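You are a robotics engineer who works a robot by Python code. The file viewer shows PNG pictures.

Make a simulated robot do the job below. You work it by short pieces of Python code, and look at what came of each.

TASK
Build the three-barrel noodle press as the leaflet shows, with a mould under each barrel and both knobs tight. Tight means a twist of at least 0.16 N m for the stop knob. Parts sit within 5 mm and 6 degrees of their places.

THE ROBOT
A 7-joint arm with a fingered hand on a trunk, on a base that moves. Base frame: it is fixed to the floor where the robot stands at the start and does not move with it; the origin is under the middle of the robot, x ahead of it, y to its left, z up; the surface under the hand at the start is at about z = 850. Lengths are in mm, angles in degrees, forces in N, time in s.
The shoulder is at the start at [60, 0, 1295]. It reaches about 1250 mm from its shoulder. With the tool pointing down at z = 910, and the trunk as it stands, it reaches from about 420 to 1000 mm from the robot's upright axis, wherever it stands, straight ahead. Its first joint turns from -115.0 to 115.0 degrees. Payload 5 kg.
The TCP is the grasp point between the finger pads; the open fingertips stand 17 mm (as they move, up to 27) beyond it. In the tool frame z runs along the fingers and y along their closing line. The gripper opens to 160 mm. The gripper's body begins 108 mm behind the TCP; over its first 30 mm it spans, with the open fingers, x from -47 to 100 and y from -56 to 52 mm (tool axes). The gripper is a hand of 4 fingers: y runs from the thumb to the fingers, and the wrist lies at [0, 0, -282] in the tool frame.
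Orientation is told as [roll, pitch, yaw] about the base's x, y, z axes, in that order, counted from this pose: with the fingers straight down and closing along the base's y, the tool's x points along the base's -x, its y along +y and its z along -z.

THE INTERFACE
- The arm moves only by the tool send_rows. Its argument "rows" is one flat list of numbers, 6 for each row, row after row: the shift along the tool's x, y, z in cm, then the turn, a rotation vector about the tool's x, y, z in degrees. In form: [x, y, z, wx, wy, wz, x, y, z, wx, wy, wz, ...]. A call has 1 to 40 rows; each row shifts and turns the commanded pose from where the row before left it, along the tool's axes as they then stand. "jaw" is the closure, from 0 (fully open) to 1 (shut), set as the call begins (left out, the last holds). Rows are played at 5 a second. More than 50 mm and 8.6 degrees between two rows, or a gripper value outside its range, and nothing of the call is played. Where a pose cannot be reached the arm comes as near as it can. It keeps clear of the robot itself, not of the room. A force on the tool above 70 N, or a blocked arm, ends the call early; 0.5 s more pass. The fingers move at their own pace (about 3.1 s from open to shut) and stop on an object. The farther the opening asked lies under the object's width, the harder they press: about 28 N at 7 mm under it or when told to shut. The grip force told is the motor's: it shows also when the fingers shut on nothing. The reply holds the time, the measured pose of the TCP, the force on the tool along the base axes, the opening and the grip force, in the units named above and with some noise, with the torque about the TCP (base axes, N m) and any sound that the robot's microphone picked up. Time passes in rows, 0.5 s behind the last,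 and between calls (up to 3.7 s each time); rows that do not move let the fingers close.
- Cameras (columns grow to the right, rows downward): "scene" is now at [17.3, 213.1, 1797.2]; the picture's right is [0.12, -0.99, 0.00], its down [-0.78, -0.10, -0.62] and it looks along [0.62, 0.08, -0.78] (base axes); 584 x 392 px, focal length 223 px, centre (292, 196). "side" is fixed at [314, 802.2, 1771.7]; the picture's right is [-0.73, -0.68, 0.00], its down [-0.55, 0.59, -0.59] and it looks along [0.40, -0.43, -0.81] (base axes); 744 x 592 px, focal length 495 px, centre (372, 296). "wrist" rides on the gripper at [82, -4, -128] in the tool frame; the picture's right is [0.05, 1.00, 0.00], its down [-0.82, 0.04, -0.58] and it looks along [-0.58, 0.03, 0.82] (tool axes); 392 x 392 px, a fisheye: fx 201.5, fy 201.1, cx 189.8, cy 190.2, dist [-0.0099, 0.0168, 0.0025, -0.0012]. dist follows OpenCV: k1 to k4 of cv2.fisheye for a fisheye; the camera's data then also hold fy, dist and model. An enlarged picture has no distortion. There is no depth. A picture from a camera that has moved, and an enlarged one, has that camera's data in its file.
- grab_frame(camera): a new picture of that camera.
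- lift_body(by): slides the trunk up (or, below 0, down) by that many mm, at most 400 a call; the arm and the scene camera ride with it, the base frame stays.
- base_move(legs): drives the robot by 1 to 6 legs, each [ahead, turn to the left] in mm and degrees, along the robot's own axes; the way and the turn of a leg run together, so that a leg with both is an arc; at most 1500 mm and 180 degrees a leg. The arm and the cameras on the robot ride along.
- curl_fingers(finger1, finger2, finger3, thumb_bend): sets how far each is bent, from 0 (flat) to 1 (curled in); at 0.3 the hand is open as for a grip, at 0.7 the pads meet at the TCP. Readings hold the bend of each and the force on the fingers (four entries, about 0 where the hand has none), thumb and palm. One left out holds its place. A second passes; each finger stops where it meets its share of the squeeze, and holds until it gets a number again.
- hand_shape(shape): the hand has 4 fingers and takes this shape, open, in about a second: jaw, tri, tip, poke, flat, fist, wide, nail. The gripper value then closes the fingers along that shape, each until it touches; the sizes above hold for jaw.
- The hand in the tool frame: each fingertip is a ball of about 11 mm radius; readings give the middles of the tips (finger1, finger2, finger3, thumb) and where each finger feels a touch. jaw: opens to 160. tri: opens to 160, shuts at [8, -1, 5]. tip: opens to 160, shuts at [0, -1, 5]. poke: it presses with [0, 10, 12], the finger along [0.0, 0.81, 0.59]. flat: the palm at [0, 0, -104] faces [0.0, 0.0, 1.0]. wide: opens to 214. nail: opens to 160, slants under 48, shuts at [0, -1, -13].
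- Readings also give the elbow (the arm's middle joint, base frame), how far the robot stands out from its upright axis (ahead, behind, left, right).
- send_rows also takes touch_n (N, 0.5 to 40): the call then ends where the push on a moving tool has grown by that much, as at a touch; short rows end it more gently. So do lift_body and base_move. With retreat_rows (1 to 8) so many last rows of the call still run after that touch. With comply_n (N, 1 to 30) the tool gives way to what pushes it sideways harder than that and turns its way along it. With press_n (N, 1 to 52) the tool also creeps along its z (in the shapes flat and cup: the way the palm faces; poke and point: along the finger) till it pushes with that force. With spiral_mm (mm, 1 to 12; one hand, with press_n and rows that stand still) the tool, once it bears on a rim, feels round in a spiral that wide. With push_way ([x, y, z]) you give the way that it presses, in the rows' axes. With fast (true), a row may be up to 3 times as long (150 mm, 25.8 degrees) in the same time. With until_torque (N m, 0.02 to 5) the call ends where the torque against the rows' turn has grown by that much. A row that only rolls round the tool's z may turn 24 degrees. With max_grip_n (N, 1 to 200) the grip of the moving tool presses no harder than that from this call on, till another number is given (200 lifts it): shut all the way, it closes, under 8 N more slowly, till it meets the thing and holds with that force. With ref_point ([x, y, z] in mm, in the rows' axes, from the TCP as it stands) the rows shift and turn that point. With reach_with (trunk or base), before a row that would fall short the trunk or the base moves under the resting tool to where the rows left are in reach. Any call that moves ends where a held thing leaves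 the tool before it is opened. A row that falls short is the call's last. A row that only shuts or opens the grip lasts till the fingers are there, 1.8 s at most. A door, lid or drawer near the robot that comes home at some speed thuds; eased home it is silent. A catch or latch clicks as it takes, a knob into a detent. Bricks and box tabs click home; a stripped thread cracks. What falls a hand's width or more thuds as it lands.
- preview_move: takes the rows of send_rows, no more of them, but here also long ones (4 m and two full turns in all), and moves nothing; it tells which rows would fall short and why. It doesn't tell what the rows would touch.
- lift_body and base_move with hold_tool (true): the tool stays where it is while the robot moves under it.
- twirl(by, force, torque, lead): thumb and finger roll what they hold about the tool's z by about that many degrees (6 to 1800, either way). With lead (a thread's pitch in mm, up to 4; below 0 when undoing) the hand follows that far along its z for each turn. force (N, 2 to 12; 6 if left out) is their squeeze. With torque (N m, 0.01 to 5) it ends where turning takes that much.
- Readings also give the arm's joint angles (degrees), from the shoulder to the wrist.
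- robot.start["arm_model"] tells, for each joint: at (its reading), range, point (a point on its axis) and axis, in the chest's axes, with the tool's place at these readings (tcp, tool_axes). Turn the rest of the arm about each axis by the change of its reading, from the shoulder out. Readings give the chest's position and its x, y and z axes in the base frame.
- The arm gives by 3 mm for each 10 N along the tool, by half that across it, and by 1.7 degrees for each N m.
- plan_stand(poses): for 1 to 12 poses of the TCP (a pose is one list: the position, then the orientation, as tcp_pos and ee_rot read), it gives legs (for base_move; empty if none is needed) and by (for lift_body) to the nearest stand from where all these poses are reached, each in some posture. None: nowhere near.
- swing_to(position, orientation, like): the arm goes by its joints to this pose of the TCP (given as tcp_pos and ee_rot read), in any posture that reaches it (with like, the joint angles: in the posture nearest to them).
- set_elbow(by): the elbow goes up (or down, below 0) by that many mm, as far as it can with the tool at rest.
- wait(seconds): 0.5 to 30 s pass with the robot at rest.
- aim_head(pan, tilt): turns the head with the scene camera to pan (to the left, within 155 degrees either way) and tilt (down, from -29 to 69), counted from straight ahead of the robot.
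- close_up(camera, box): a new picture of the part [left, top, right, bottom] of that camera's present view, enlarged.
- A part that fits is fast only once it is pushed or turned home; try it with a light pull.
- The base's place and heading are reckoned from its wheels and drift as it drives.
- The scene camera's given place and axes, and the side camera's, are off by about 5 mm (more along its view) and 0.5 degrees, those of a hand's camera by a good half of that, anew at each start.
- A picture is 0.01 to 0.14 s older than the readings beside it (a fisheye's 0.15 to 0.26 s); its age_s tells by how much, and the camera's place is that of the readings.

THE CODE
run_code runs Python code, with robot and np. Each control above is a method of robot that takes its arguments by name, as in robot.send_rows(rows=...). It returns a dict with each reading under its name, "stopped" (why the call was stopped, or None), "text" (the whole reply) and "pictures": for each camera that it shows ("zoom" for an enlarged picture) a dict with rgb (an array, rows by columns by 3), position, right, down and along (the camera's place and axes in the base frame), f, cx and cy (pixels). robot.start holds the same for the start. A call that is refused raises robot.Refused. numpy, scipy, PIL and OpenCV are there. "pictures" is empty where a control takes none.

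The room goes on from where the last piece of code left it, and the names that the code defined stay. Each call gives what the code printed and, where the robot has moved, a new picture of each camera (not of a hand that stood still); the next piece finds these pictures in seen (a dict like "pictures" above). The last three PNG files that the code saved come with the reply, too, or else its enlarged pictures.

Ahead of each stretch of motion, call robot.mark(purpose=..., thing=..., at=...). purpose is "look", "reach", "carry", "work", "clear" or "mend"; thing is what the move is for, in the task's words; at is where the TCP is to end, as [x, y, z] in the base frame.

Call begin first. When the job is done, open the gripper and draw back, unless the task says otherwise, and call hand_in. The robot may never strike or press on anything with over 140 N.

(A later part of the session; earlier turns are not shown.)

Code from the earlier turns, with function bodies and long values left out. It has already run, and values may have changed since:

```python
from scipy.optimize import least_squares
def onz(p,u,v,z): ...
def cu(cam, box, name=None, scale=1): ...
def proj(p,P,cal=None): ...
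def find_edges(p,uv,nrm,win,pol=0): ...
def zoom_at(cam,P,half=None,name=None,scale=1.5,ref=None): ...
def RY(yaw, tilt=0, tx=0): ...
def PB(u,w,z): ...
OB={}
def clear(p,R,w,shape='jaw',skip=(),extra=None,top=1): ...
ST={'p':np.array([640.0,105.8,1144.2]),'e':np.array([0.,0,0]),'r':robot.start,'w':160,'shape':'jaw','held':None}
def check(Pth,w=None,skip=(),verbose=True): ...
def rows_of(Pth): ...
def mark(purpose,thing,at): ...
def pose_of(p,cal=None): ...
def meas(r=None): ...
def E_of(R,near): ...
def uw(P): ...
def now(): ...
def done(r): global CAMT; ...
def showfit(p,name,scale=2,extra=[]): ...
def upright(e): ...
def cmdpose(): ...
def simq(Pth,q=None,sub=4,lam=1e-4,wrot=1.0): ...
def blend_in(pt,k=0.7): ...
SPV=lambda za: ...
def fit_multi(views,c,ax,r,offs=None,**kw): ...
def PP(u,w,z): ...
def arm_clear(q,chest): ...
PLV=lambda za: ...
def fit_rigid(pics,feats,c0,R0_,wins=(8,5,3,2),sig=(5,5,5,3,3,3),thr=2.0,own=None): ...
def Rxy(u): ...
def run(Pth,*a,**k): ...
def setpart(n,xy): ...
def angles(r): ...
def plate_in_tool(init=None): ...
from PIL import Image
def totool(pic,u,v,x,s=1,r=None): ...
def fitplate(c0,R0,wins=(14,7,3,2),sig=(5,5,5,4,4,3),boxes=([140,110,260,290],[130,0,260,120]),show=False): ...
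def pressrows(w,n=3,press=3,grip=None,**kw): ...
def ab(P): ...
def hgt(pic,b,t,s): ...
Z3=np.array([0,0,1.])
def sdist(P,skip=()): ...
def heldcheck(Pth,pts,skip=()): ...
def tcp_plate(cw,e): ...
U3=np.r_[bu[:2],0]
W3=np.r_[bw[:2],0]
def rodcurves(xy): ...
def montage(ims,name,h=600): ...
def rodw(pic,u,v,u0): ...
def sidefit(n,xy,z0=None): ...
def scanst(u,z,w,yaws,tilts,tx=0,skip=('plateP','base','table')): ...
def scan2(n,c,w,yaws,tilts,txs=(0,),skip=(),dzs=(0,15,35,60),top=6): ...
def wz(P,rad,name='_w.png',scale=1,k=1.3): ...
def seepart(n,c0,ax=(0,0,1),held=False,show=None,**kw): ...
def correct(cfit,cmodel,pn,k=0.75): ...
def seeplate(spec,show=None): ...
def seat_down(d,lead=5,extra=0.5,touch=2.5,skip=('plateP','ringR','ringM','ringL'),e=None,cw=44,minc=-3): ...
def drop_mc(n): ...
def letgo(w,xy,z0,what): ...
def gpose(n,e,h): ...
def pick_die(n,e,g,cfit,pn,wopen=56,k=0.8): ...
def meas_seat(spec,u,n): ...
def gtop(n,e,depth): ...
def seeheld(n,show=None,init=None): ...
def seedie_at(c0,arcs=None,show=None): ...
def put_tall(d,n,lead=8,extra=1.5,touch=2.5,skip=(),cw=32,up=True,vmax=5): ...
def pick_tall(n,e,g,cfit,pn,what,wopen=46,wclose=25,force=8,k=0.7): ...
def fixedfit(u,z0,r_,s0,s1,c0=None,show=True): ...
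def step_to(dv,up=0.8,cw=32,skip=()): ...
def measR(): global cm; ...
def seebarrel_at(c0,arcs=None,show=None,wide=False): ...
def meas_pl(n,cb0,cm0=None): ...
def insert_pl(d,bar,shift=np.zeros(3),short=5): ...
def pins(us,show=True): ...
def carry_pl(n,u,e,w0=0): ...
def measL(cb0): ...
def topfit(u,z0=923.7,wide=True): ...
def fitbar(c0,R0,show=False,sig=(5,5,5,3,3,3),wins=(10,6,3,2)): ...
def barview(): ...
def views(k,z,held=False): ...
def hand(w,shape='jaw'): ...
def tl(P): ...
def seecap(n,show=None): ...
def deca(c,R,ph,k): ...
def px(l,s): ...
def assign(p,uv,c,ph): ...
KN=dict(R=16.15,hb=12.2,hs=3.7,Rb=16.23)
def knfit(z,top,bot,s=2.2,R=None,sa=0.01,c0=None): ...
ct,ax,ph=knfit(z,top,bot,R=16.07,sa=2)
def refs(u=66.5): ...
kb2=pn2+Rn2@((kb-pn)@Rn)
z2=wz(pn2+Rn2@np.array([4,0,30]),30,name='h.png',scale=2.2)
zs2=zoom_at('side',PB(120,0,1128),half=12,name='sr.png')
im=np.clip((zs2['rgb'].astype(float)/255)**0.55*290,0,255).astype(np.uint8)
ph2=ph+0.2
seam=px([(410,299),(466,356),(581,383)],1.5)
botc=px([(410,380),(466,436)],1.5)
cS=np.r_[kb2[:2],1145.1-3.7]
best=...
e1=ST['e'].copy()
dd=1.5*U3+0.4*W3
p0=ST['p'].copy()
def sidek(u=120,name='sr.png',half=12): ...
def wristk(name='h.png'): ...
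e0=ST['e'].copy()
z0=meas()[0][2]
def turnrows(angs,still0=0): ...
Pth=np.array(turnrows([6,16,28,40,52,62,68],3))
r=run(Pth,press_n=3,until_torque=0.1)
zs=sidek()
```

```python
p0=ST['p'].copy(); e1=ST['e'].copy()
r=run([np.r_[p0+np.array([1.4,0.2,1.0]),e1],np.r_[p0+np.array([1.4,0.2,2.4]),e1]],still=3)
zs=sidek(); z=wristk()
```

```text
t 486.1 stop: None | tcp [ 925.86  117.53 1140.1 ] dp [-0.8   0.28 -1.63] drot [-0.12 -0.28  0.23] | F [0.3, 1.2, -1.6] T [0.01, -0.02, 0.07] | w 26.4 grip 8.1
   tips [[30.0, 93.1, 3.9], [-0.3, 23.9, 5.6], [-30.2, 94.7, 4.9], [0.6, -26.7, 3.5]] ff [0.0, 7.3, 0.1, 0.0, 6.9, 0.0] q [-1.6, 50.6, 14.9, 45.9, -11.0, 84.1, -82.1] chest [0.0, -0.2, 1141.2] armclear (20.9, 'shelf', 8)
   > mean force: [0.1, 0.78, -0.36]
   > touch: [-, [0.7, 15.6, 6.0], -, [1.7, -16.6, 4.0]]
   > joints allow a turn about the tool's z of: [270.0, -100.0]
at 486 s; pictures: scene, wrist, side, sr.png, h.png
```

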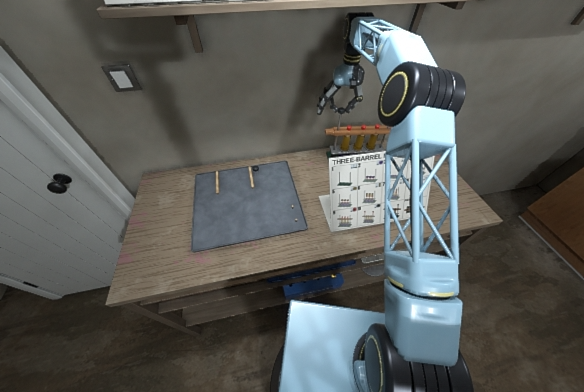

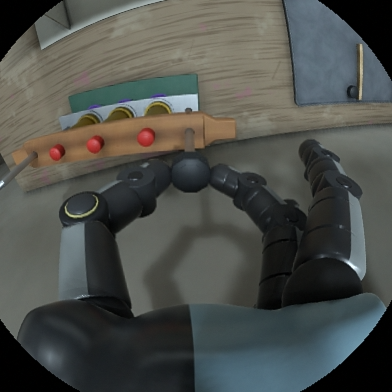

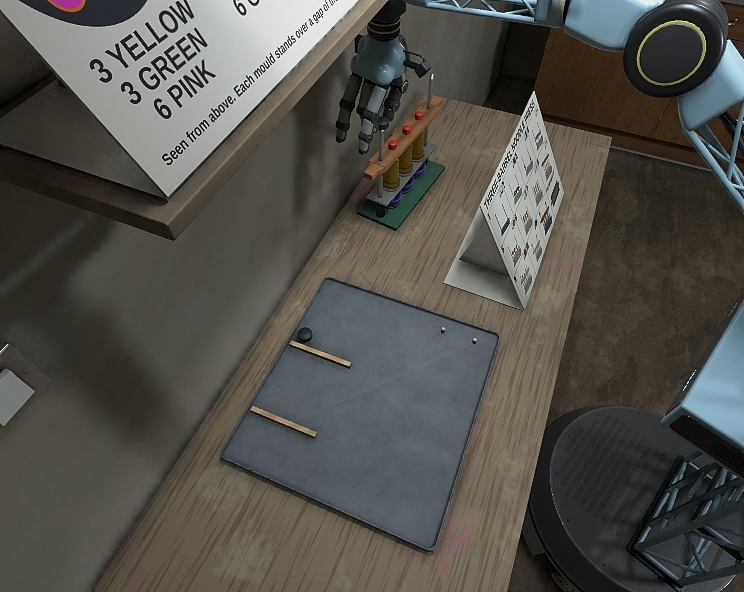

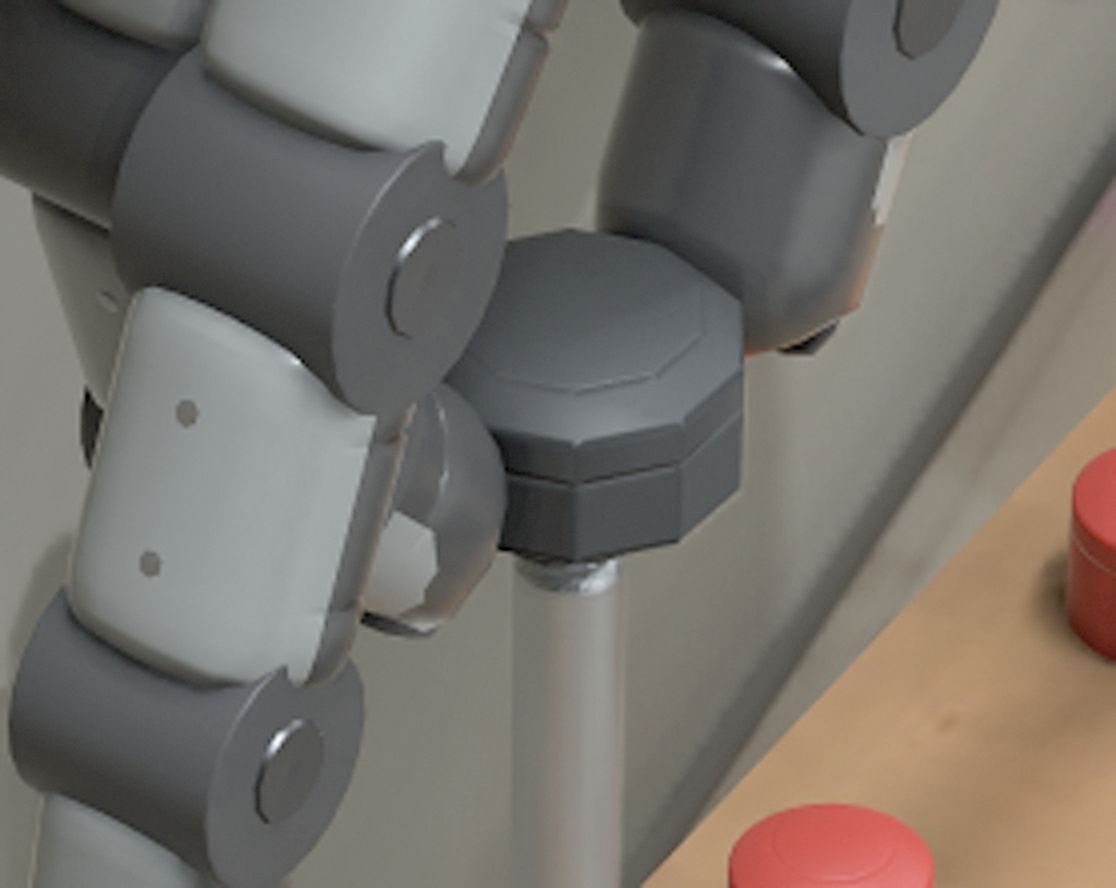

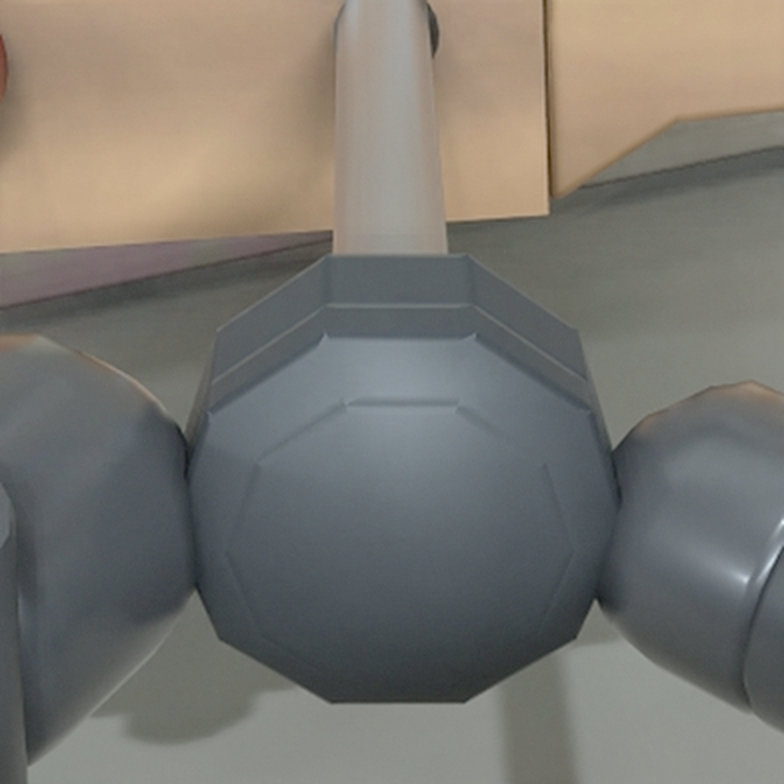

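```python
ST['hb']=np.array([0.7,-0.3,17.0])
r=run([np.r_[ST['p'],ST['e']]],w=47,quiet=True)
Pth=np.array(turnrows([-8,-22,-36,-46,-50])); Pth[:,2]-=np.array([.3,.6,1,1.3,1.5]); Pth[:,0]-=np.array([.1,.3,.5,.7,.8])
ST['held']=None; print(check(Pth,47,skip=('rodL',)))
r=run(Pth)
zs=sidek(); z=wristk()
pn,Rn=now()
```

```text
rows 5 hand [(31.6, 'wall', 0, [-30.0, 124.0, -14.0]), (38.5, 'shelf', 0, [0.0, 0.0, -282.0])] arm (22.7, 'shelf', 8) q_end [   1.   52.   23.   45.  -18.   86. -129.] j7 -129 -89 ikerr 0.0001
(31.6, 22.7)
t 489.6 stop: None | tcp [ 923.95  116.74 1138.8 ] dp [-1.52 -0.98 -1.43] drot [ 0.12 -0.29  0.02] | F [0.8, -0.4, -0.4] T [0.02, -0.03, -0.01] | w 45.0 grip 0.0
   tips [[29.8, 122.9, -13.5], [-0.5, 34.4, 6.7], [-30.3, 125.2, -15.7], [0.3, -36.6, 4.2]] ff [0.0, 0.0, 0.0, 0.0, 0.0, 0.0] q [1.4, 51.6, 23.4, 45.6, -17.8, 85.4, -129.2] chest [-0.3, -0.4, 1141.2] armclear (22.5, 'shelf', 8)
   > joints allow a turn about the tool's z of: [320.0, -50.0]
at 490 s; pictures: scene, wrist, side, sr.png, h.png
```

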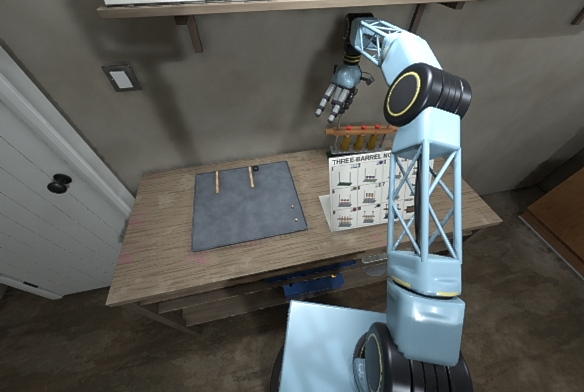

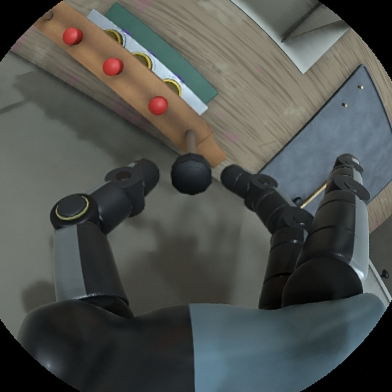

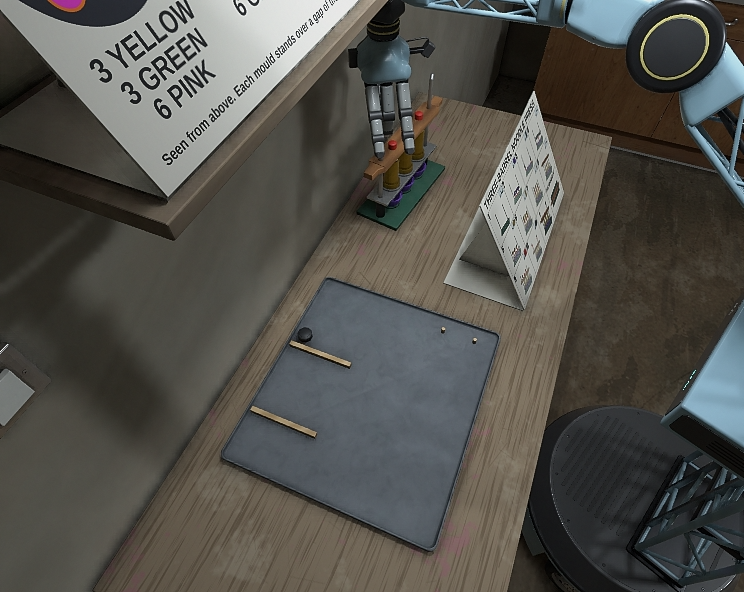

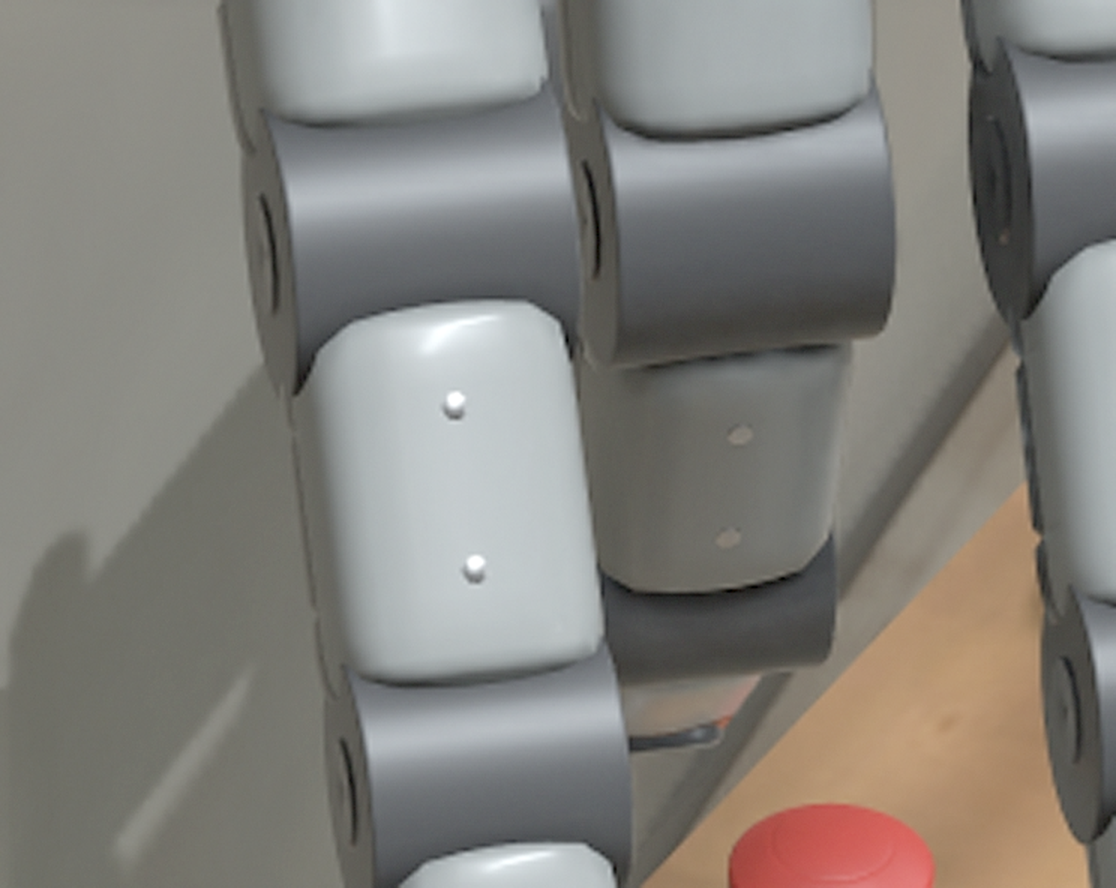

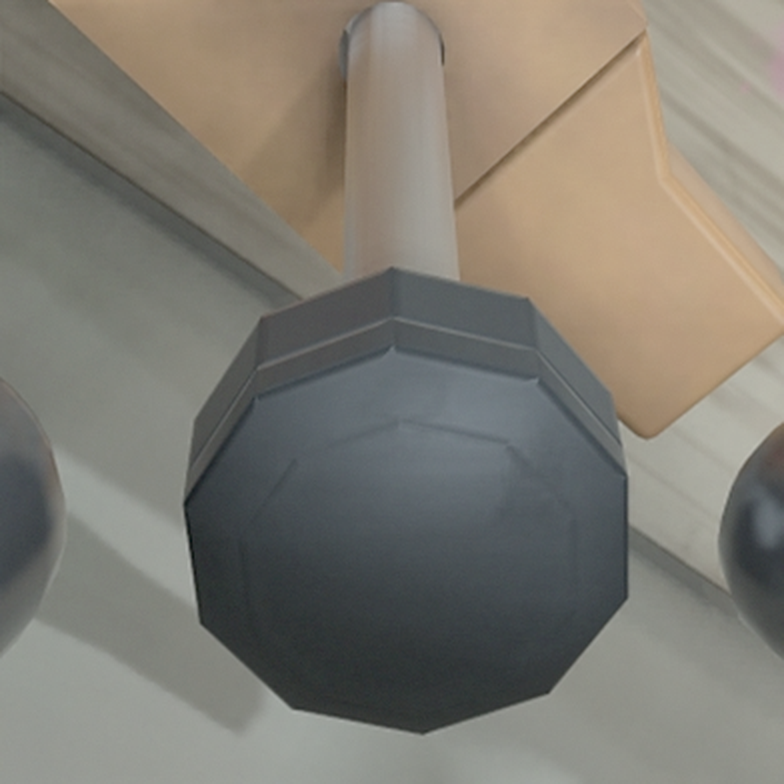

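```python
top=[(393,347),(538,380),(626,476),(628,599),(551,693),(424,734),(293,709),(201,623),(184,504),(256,397)]; bot={0:(392,267),1:(528,297),9:(262,317),2:(614,391)}
ct,ax,ph=knfit(z,top,bot,s=2,R=16.0,sa=2)
def scenek(u=118.4,name='c.png'):
    z_=zoom_at('scene',PB(u,0,1125),half=6,name=name); im=np.clip((z_['rgb'].astype(float)/255)**0.6*280,0,255).astype(np.uint8); Image.fromarray(im).resize((1168,784),Image.LANCZOS).save(name); return z_
zc0=scenek(); Rf=refs()
```

```text
top edge [ 924.49  115.89 1135.52] uw [ 119.51   -1.37 1135.52] ph -10.5 tilt(u,w) [-0.42  0.25] res 0.37 in tool [-0.32  0.65  3.17] axis [-0.12 -0.04]
cyl [ 934.26   66.08 1033.32] uw [  68.75   -1.75 1033.32] tilt(u,w) [0. 0.] med 0.36 77 90 [90] sd [0.09 0.04 0.32 0.01 0.01]
at 490 s; pictures: c.png, _w.png
```

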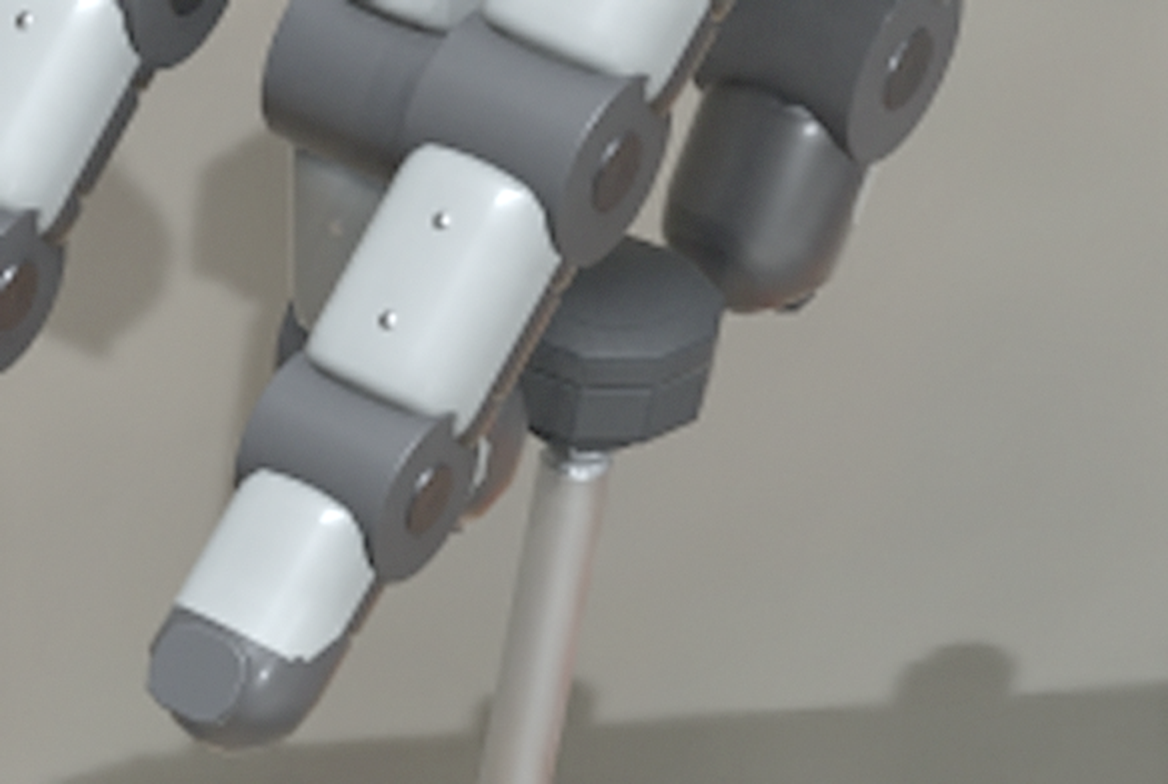

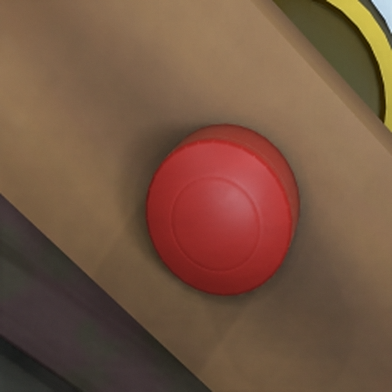

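```python
d=Rn@np.array([0,1.2,2.4]); r=run([np.r_[ST['p']+d,ST['e']]],w=36,quiet=True)
def twirl(**k):
    off=meas()[0]-ST['p']; z0=meas()[0][2]; t0=ST['r']['t']
    r=robot.twirl(**k); done(r); p,Rm=meas(); ST['p']=p-np.clip(off,-1,1); ST['e']=np.array(E_of(Rm,ST['e'])); ST['w']=r['gripper_width']
    print(r['text']); print('dz',round(p[2]-z0,2),'dt',round(r['t']-t0,1),ST['e']); return r
r=twirl(by=360,lead=1.25,force=8,torque=0.12)
zc1=scenek(); z=wristk()
```

```text
t: 512.1
tcp_pos: [916.5, 113.8, 1138.9]
ee_rot: [-0.6, -0.3, 166.8]
contact_force: [-0.9, 0.4, 0.4]
mean force: [-0.17, 0.2, 0.03]
torque: [-0.01, -0.02, 0.02]
gripper_width: 36.4
grasp_force: 0.1
shape: tip
bend: [0.01, 0.61, 0.08, 0.6]
finger forces: [0.0, 0.0, 0.1, 0.0, 0.0, 0.0]
fingertips: [[29.9, 125.4, -15.3], [-0.1, 29.3, 7.3], [-30.7, 115.0, -7.4], [-0.2, -32.0, 3.7]]
joint angles: [-15.4, 49.4, -19.1, 49.3, 15.1, 83.1, 104.0]
elbow: [455.8, 94.2, 1435.3]
trunk travel left (down, up): [-496.0, 494.0]
robot x, y, heading: [-0.0, -3.9, -0.3]
stands out: [1024.0, 310.0, 350.0, 350.0]
chest position: [-0.4, -0.2, 1141.2]
chest axes: [[1.0, -0.0018, -0.0001], [0.0018, 1.0, -0.0001], [0.0001, 0.0001, 1.0]]
head pan, tilt: [7.2, 51.5]
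fingers rolled: 360.0
strokes: 3
dz 0.02 dt 21.9 [166.63   0.44   0.62]
at 512 s; pictures: scene, wrist, side, c.png, h.png
```

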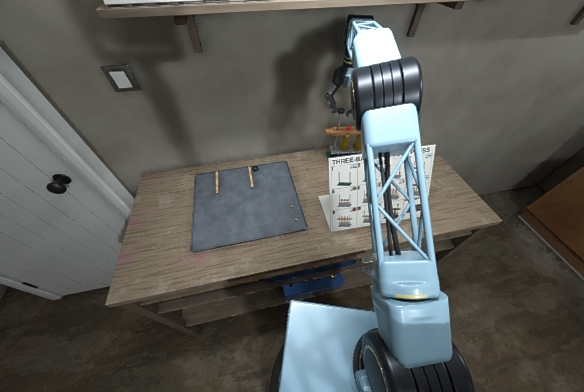

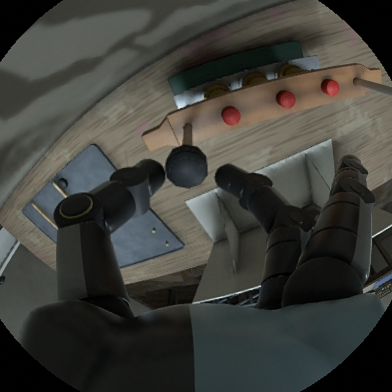

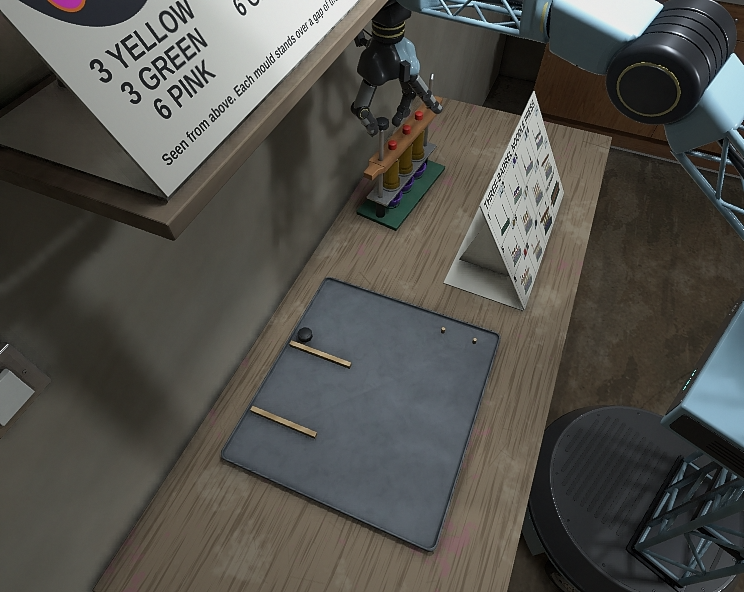

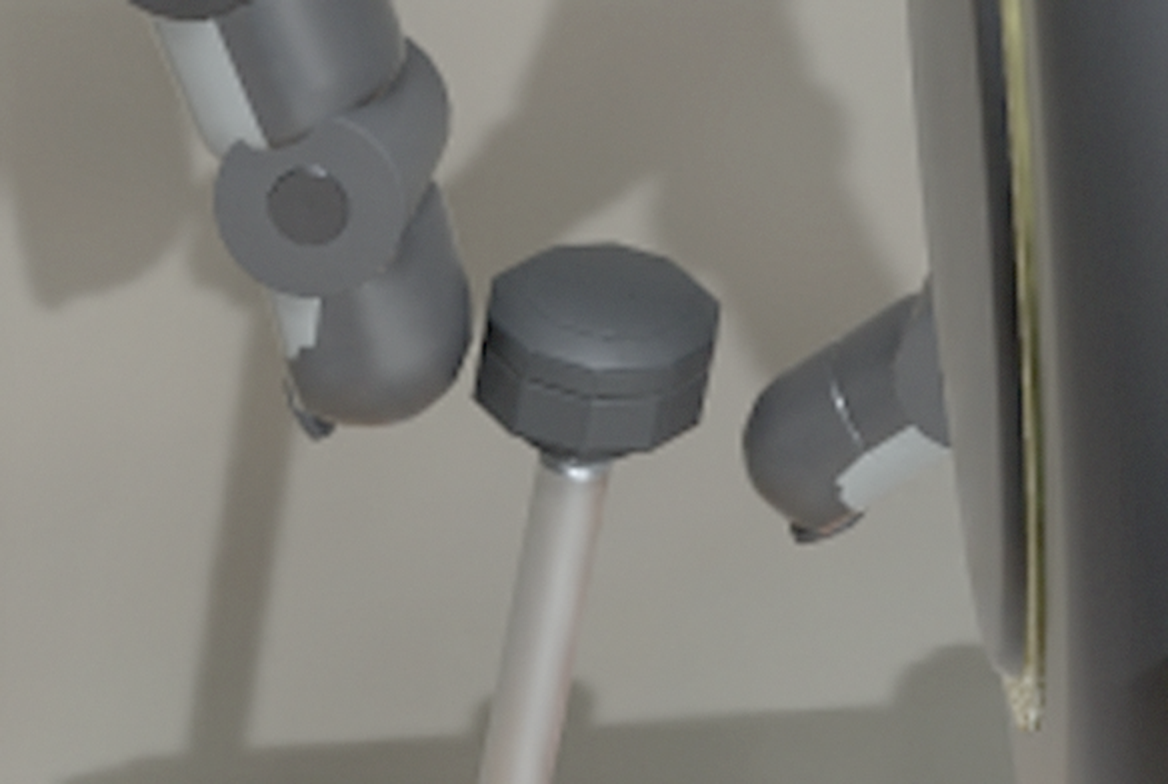

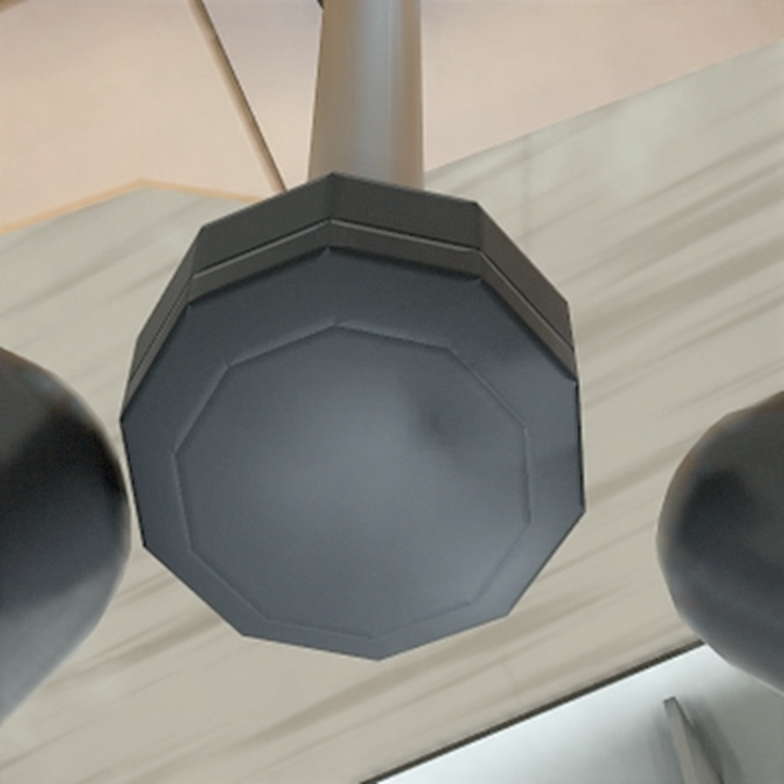

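```python
def knauto(t0=None,show=None,sz=2.0,R=16.0,quiet=False):
    """top-edge centre of the knob in the tool frame, from the wrist picture (axis taken as vertical)"""
    pn,Rn=now(); t0=np.array([0,0,2.]) if t0 is None else np.array(t0,float)
    z=cu('wrist',[150,125,230,205]); z['rgb']=np.clip((z['rgb'].astype(float)/255)**0.6*255,0,255).astype(np.uint8)
    cam=pose_of(z)[1]; c0=pn+Rn@t0; a0=np.degrees(np.arctan2(cam[1]-c0[1],cam[0]-c0[0]))
    def geom(x,ang):
        dz=np.where(np.abs(ang)<90,-KN['hb'],0.); a=a0+ang; rel=(a-x[3])%36-18; rr=(R+np.where(dz<0,0.12,0))*np.cos(np.radians(18))/np.cos(np.radians(rel))
        P=np.c_[x[0]+rr*np.cos(np.radians(a)),x[1]+rr*np.sin(np.radians(a)),x[2]+dz]; na=np.radians(a-rel); N=np.c_[np.cos(na),np.sin(na),0*na]
        return P,N
    ang=np.r_[np.arange(-56,57,2.),np.arange(118,243,2.)]; best=None
    for ph in (0,12,24):
      for d in ([0,0],[2,0],[-2,0],[0,2],[0,-2]):
        x=np.r_[c0+np.r_[d,0],ph]
        for win in (16,8,4,2):
            P,N=geom(x,ang); uv=proj(z,P); T=np.cross(N,[0,0,1.]); t=proj(z,P+T*.3)-uv; n=np.c_[t[:,1],-t[:,0]]; n/=np.linalg.norm(n,axis=1)[:,None]; n*=np.sign((n*(proj(z,P+N*.3)-uv)).sum(1))[:,None]
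            e_,st=find_edges(z,uv,n,win,1); m=st>2
            if m.sum()<20: break
            def f(x): return ((proj(z,geom(x,ang[m])[0])-e_[m])*n[m]).sum(1)
            def g(x): r_=f(x); return np.r_[np.sign(r_)*np.sqrt(np.log1p((r_/.8)**2))*.8,(x[2]-c0[2])/sz]
            x=least_squares(g,x).x
        else:
            k=(np.abs(f(x))<0.8).sum()
            if best is None or k>best[0]: best=(k,x.copy())
      if best and best[0]>105: break
    k,x=best; t=(x[:3]-pn)@Rn
    if not quiet: print('knob in tool',t.round(2),'world',uw(x[:3]),'ph',round(x[3]%36,1),'inl',k,len(ang))
    if show: ST['fitpts']=[(z,geom(x,ang)[0])]; showfit(z,show,2)
    return t,x,k
t,x,k=knauto([5,-3,3],show='f.png')
pn,Rn=now(); print(clear(pn,Rn,36,'tip',skip=('rodL',),top=3),clear(pn,Rn,160,'jaw',skip=('rodL',),top=3))
zoom_at('side',PB(100,60,1270),half=45,name='sr.png'); Rf=refs()
```

```text
knob in tool [ 6.91 -3.41  1.79] world [ 120.92   -0.94 1134.34] ph 31.4 inl 120 120
[(15.0, 'wall', [88.0, -4.0, -140.0]), (43.9, 'shelf', [0.0, 0.0, -282.0]), (71.1, 'capB', [36.0, 95.0, 16.0])] [(15.0, 'wall', [88.0, -4.0, -140.0]), (43.9, 'shelf', [0.0, 0.0, -282.0]), (69.9, 'capB', [36.0, 89.0, 18.0])]
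cyl [ 934.13   67.18 1033.63] uw [  69.85   -1.66 1033.63] tilt(u,w) [-0. -0.] med 0.42 77 90 [90] sd [0.1  0.06 0.33 0.01 0.01]
at 512 s; pictures: f.png, sr.png, _w.png
```

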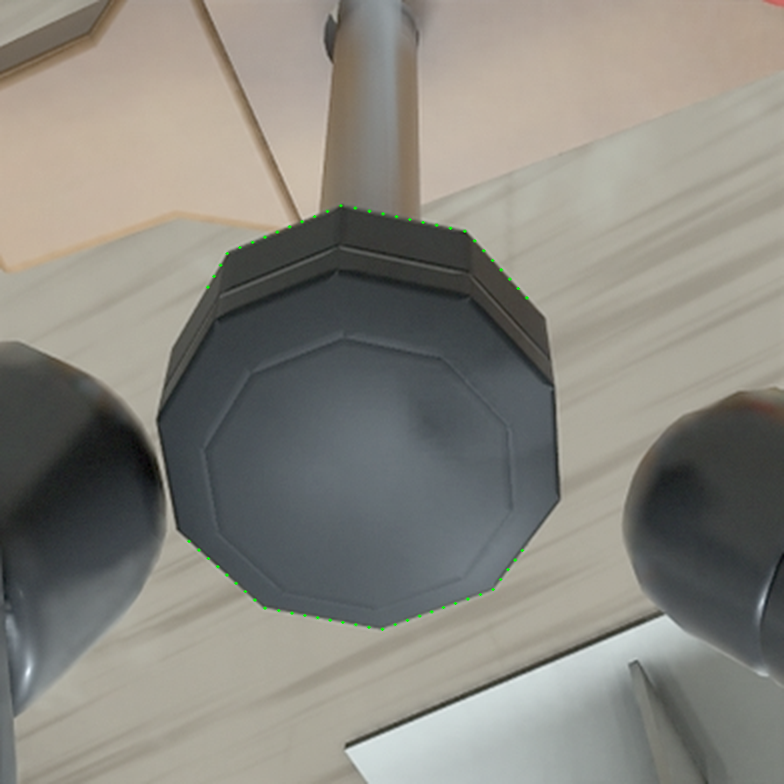

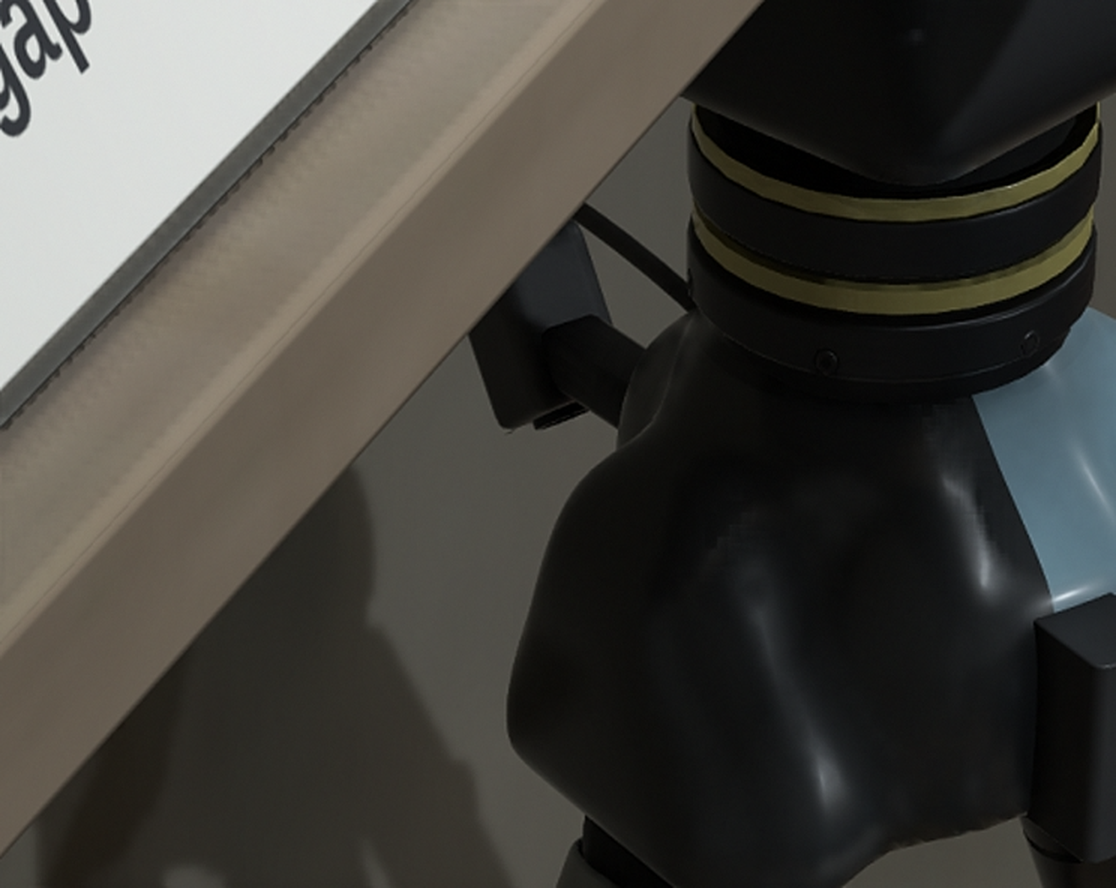

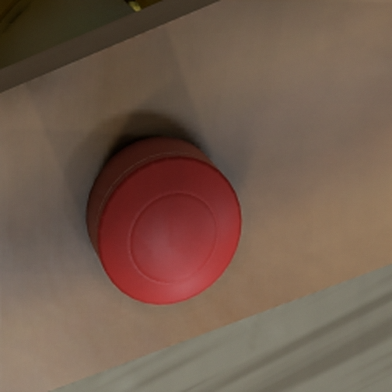

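```python
mark('mend','black knob: wind the wrist back clear of the wall',np.r_[x[:2],ST['p'][2]])
ST['e'][0]-=360
Kc=ST['p']+Rn@np.array([t[0],t[1],0]); Kc[2]=ST['p'][2]-1.5
nW=np.array([0.94,0.35,0]); nW/=np.linalg.norm(nW)
offs=[17,22,23,23,21,14,7,2,0,0,0,0,0,0,0]; angs=[0,12,32,54,76,98,120,142,164,186,208,230,252,270,278.4]
y0=ST['e'][0]
Pth=np.array([np.r_[Kc-nW*o_-RY(y0+a)@np.array([0,-0.6,0]),y0+a,0,0] for o_,a in zip(offs,angs)])
ws=np.clip(160-52*(np.arange(15)*0.2+0.3),44,160)
OB['kn']=('c',Kc[:2]+(pn-ST['p'])[:2]*0,16.2,1121,1138)
for a,w_ in zip(Pth,ws): print(round(a[3]),round(w_),clear(a[:3],RY(*a[3:]),round(w_),'jaw',skip=('rodL',),top=2))
print(robot.preview_move(rows=rows_of(Pth))['text'].split('\n')[0])
```

```text
-193 144 [(26.3, 'wall', [88.0, -4.0, -140.0]), (43.3, 'kn', [0.0, -78.0, -27.0])]
-181 134 [(23.4, 'wall', [88.0, -4.0, -140.0]), (42.7, 'kn', [0.0, -79.0, -7.0])]
-161 124 [(19.4, 'wall', [88.0, -4.0, -140.0]), (44.2, 'shelf', [0.0, 0.0, -282.0])]
-139 113 [(26.2, 'wall', [88.0, -4.0, -140.0]), (32.8, 'kn', [30.0, 67.0, 6.0])]
-117 103 [(23.2, 'kn', [30.0, 62.0, 6.0]), (42.8, 'wall', [88.0, -4.0, -140.0])]
-95 92 [(17.5, 'kn', [0.0, 56.0, 6.0]), (32.4, 'wall', [30.0, 66.0, -56.0])]
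-73 82 [(17.7, 'kn', [0.0, 51.0, 6.0]), (31.1, 'wall', [30.0, 65.0, -56.0])]
-51 72 [(17.8, 'kn', [0.0, 46.0, 6.0]), (22.7, 'wall', [-30.0, 64.0, -56.0])]
-29 61 [(14.0, 'kn', [0.0, -44.0, 4.0]), (23.7, 'wall', [-30.0, 63.0, -56.0])]
-7 51 [(9.0, 'kn', [0.0, -39.0, 4.0]), (36.0, 'wall', [-30.0, 62.0, -56.0])]
15 44 [(5.5, 'kn', [0.0, -35.0, 4.0]), (43.4, 'wall', [0.0, 0.0, -282.0])]
37 44 [(5.5, 'kn', [0.0, -35.0, 4.0]), (43.7, 'wall', [0.0, 0.0, -282.0])]
59 44 [(5.5, 'kn', [0.0, -35.0, 4.0]), (36.1, 'wall', [-38.0, -45.0, -155.0])]
77 44 [(5.5, 'kn', [0.0, -35.0, 4.0]), (35.5, 'wall', [-38.0, -45.0, -155.0])]
85 44 [(5.5, 'kn', [0.0, -35.0, 4.0]), (31.4, 'wall', [0.0, -65.0, -57.0])]
every row is in reach
at 512 s; pictures: scene, wrist, side
```

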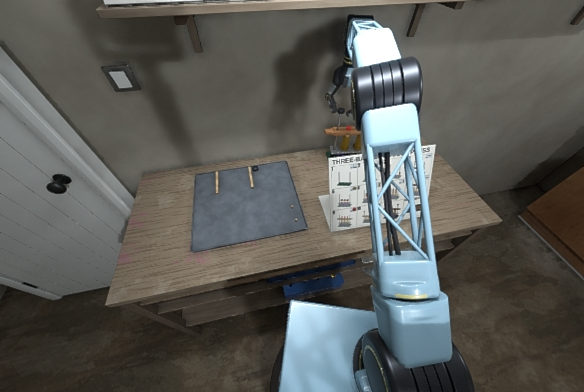

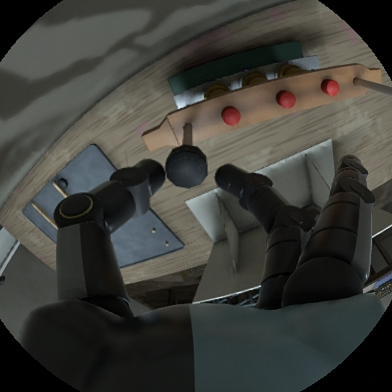

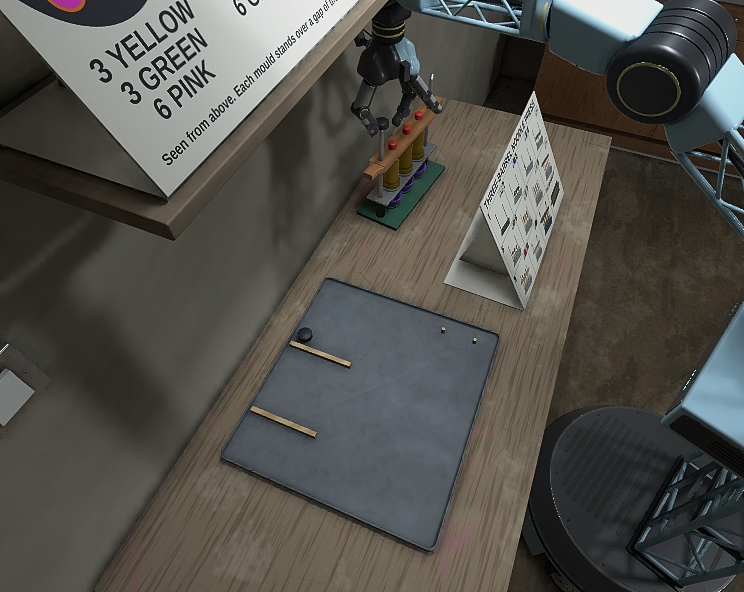

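```python
r=robot.hand_shape(shape='jaw'); ST['shape']='jaw'; ST['w']=160; done(r)
try: r=run(Pth,w=48)
except robot.Refused as ex: print('refused',ex)
t,x,k=knauto([0,-.6,0.5],show='f.png')
```

```text
refused row 2 steps farther than a row can; nothing moved
knob in tool [ 2.02 -1.61  3.4 ] world [ 121.39   -6.15 1132.75] ph 32.0 inl 54 120
at 513 s; pictures: scene, wrist, side, f.png
```

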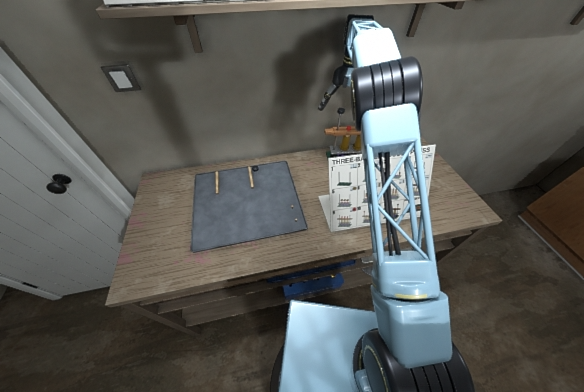

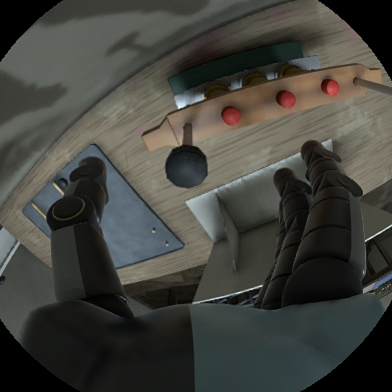

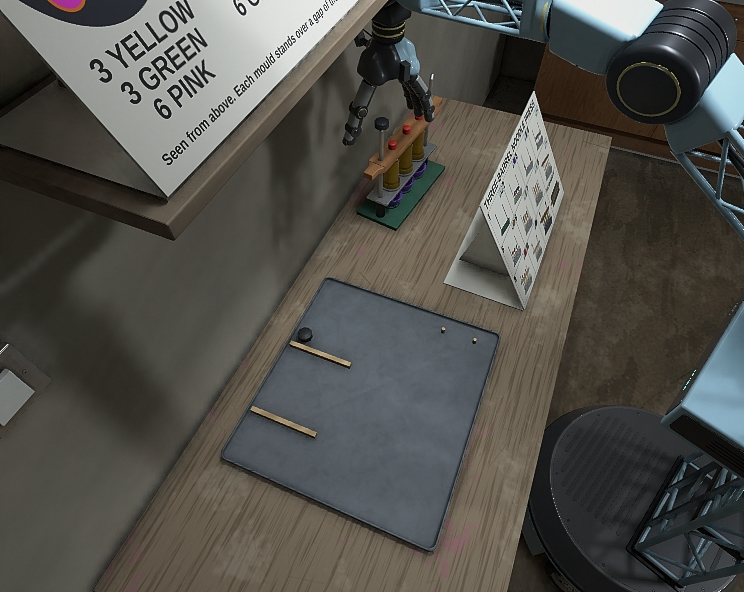

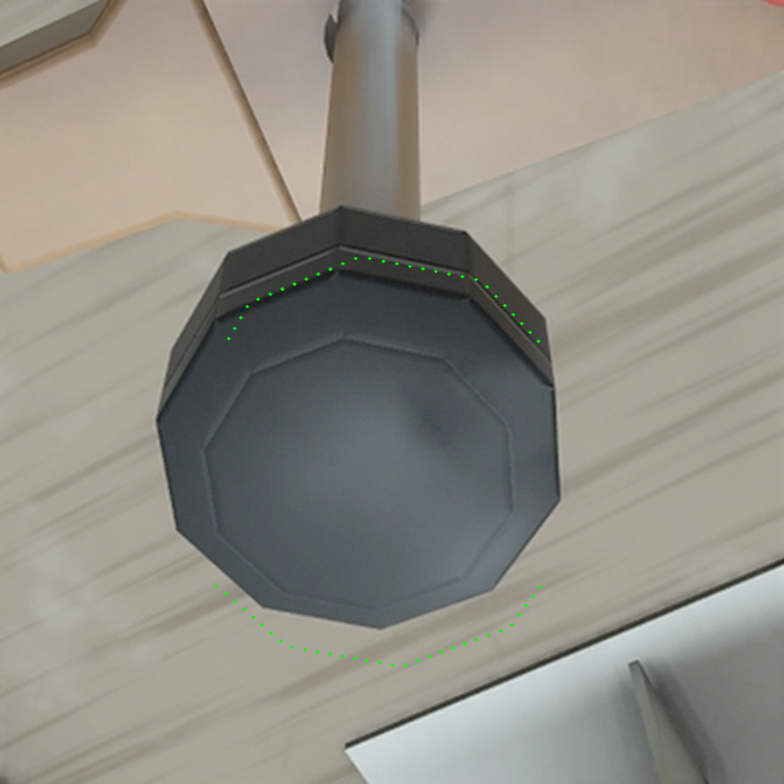

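```python
r=run(Pth,w=48,fast=True,still=1)
t,x,k=knauto([0,-.6,0.5],show='f.png')
```

```text
t 517.0 stop: None | tcp [ 921.73  115.35 1133.9 ] dp [-0.52 -2.1  -1.92] drot [-0.35  0.07  0.  ] | F [0.0, 0.4, -0.1] T [0.04, -0.01, -0.01] | w 48.4 grip 0.1
   tips [[30.4, 34.8, 5.6], [0.4, 34.5, 6.2], [-30.1, 33.7, 5.9], [0.0, -36.6, 4.1]] ff [0.0, 0.1, 0.0, 0.0, 0.0, 0.1] q [4.0, 52.4, 30.8, 46.8, -24.3, 85.5, -157.3] chest [-1.1, -0.1, 1141.1] armclear (27.7, 'shelf', 8)
   > joints allow a turn about the tool's z of: [350.0, -20.0]
knob in tool [-2.21 -0.66  0.21] world [ 121.59   -1.99 1134.83] ph 31.3 inl 120 120
at 517 s; pictures: scene, wrist, side, f.png
```

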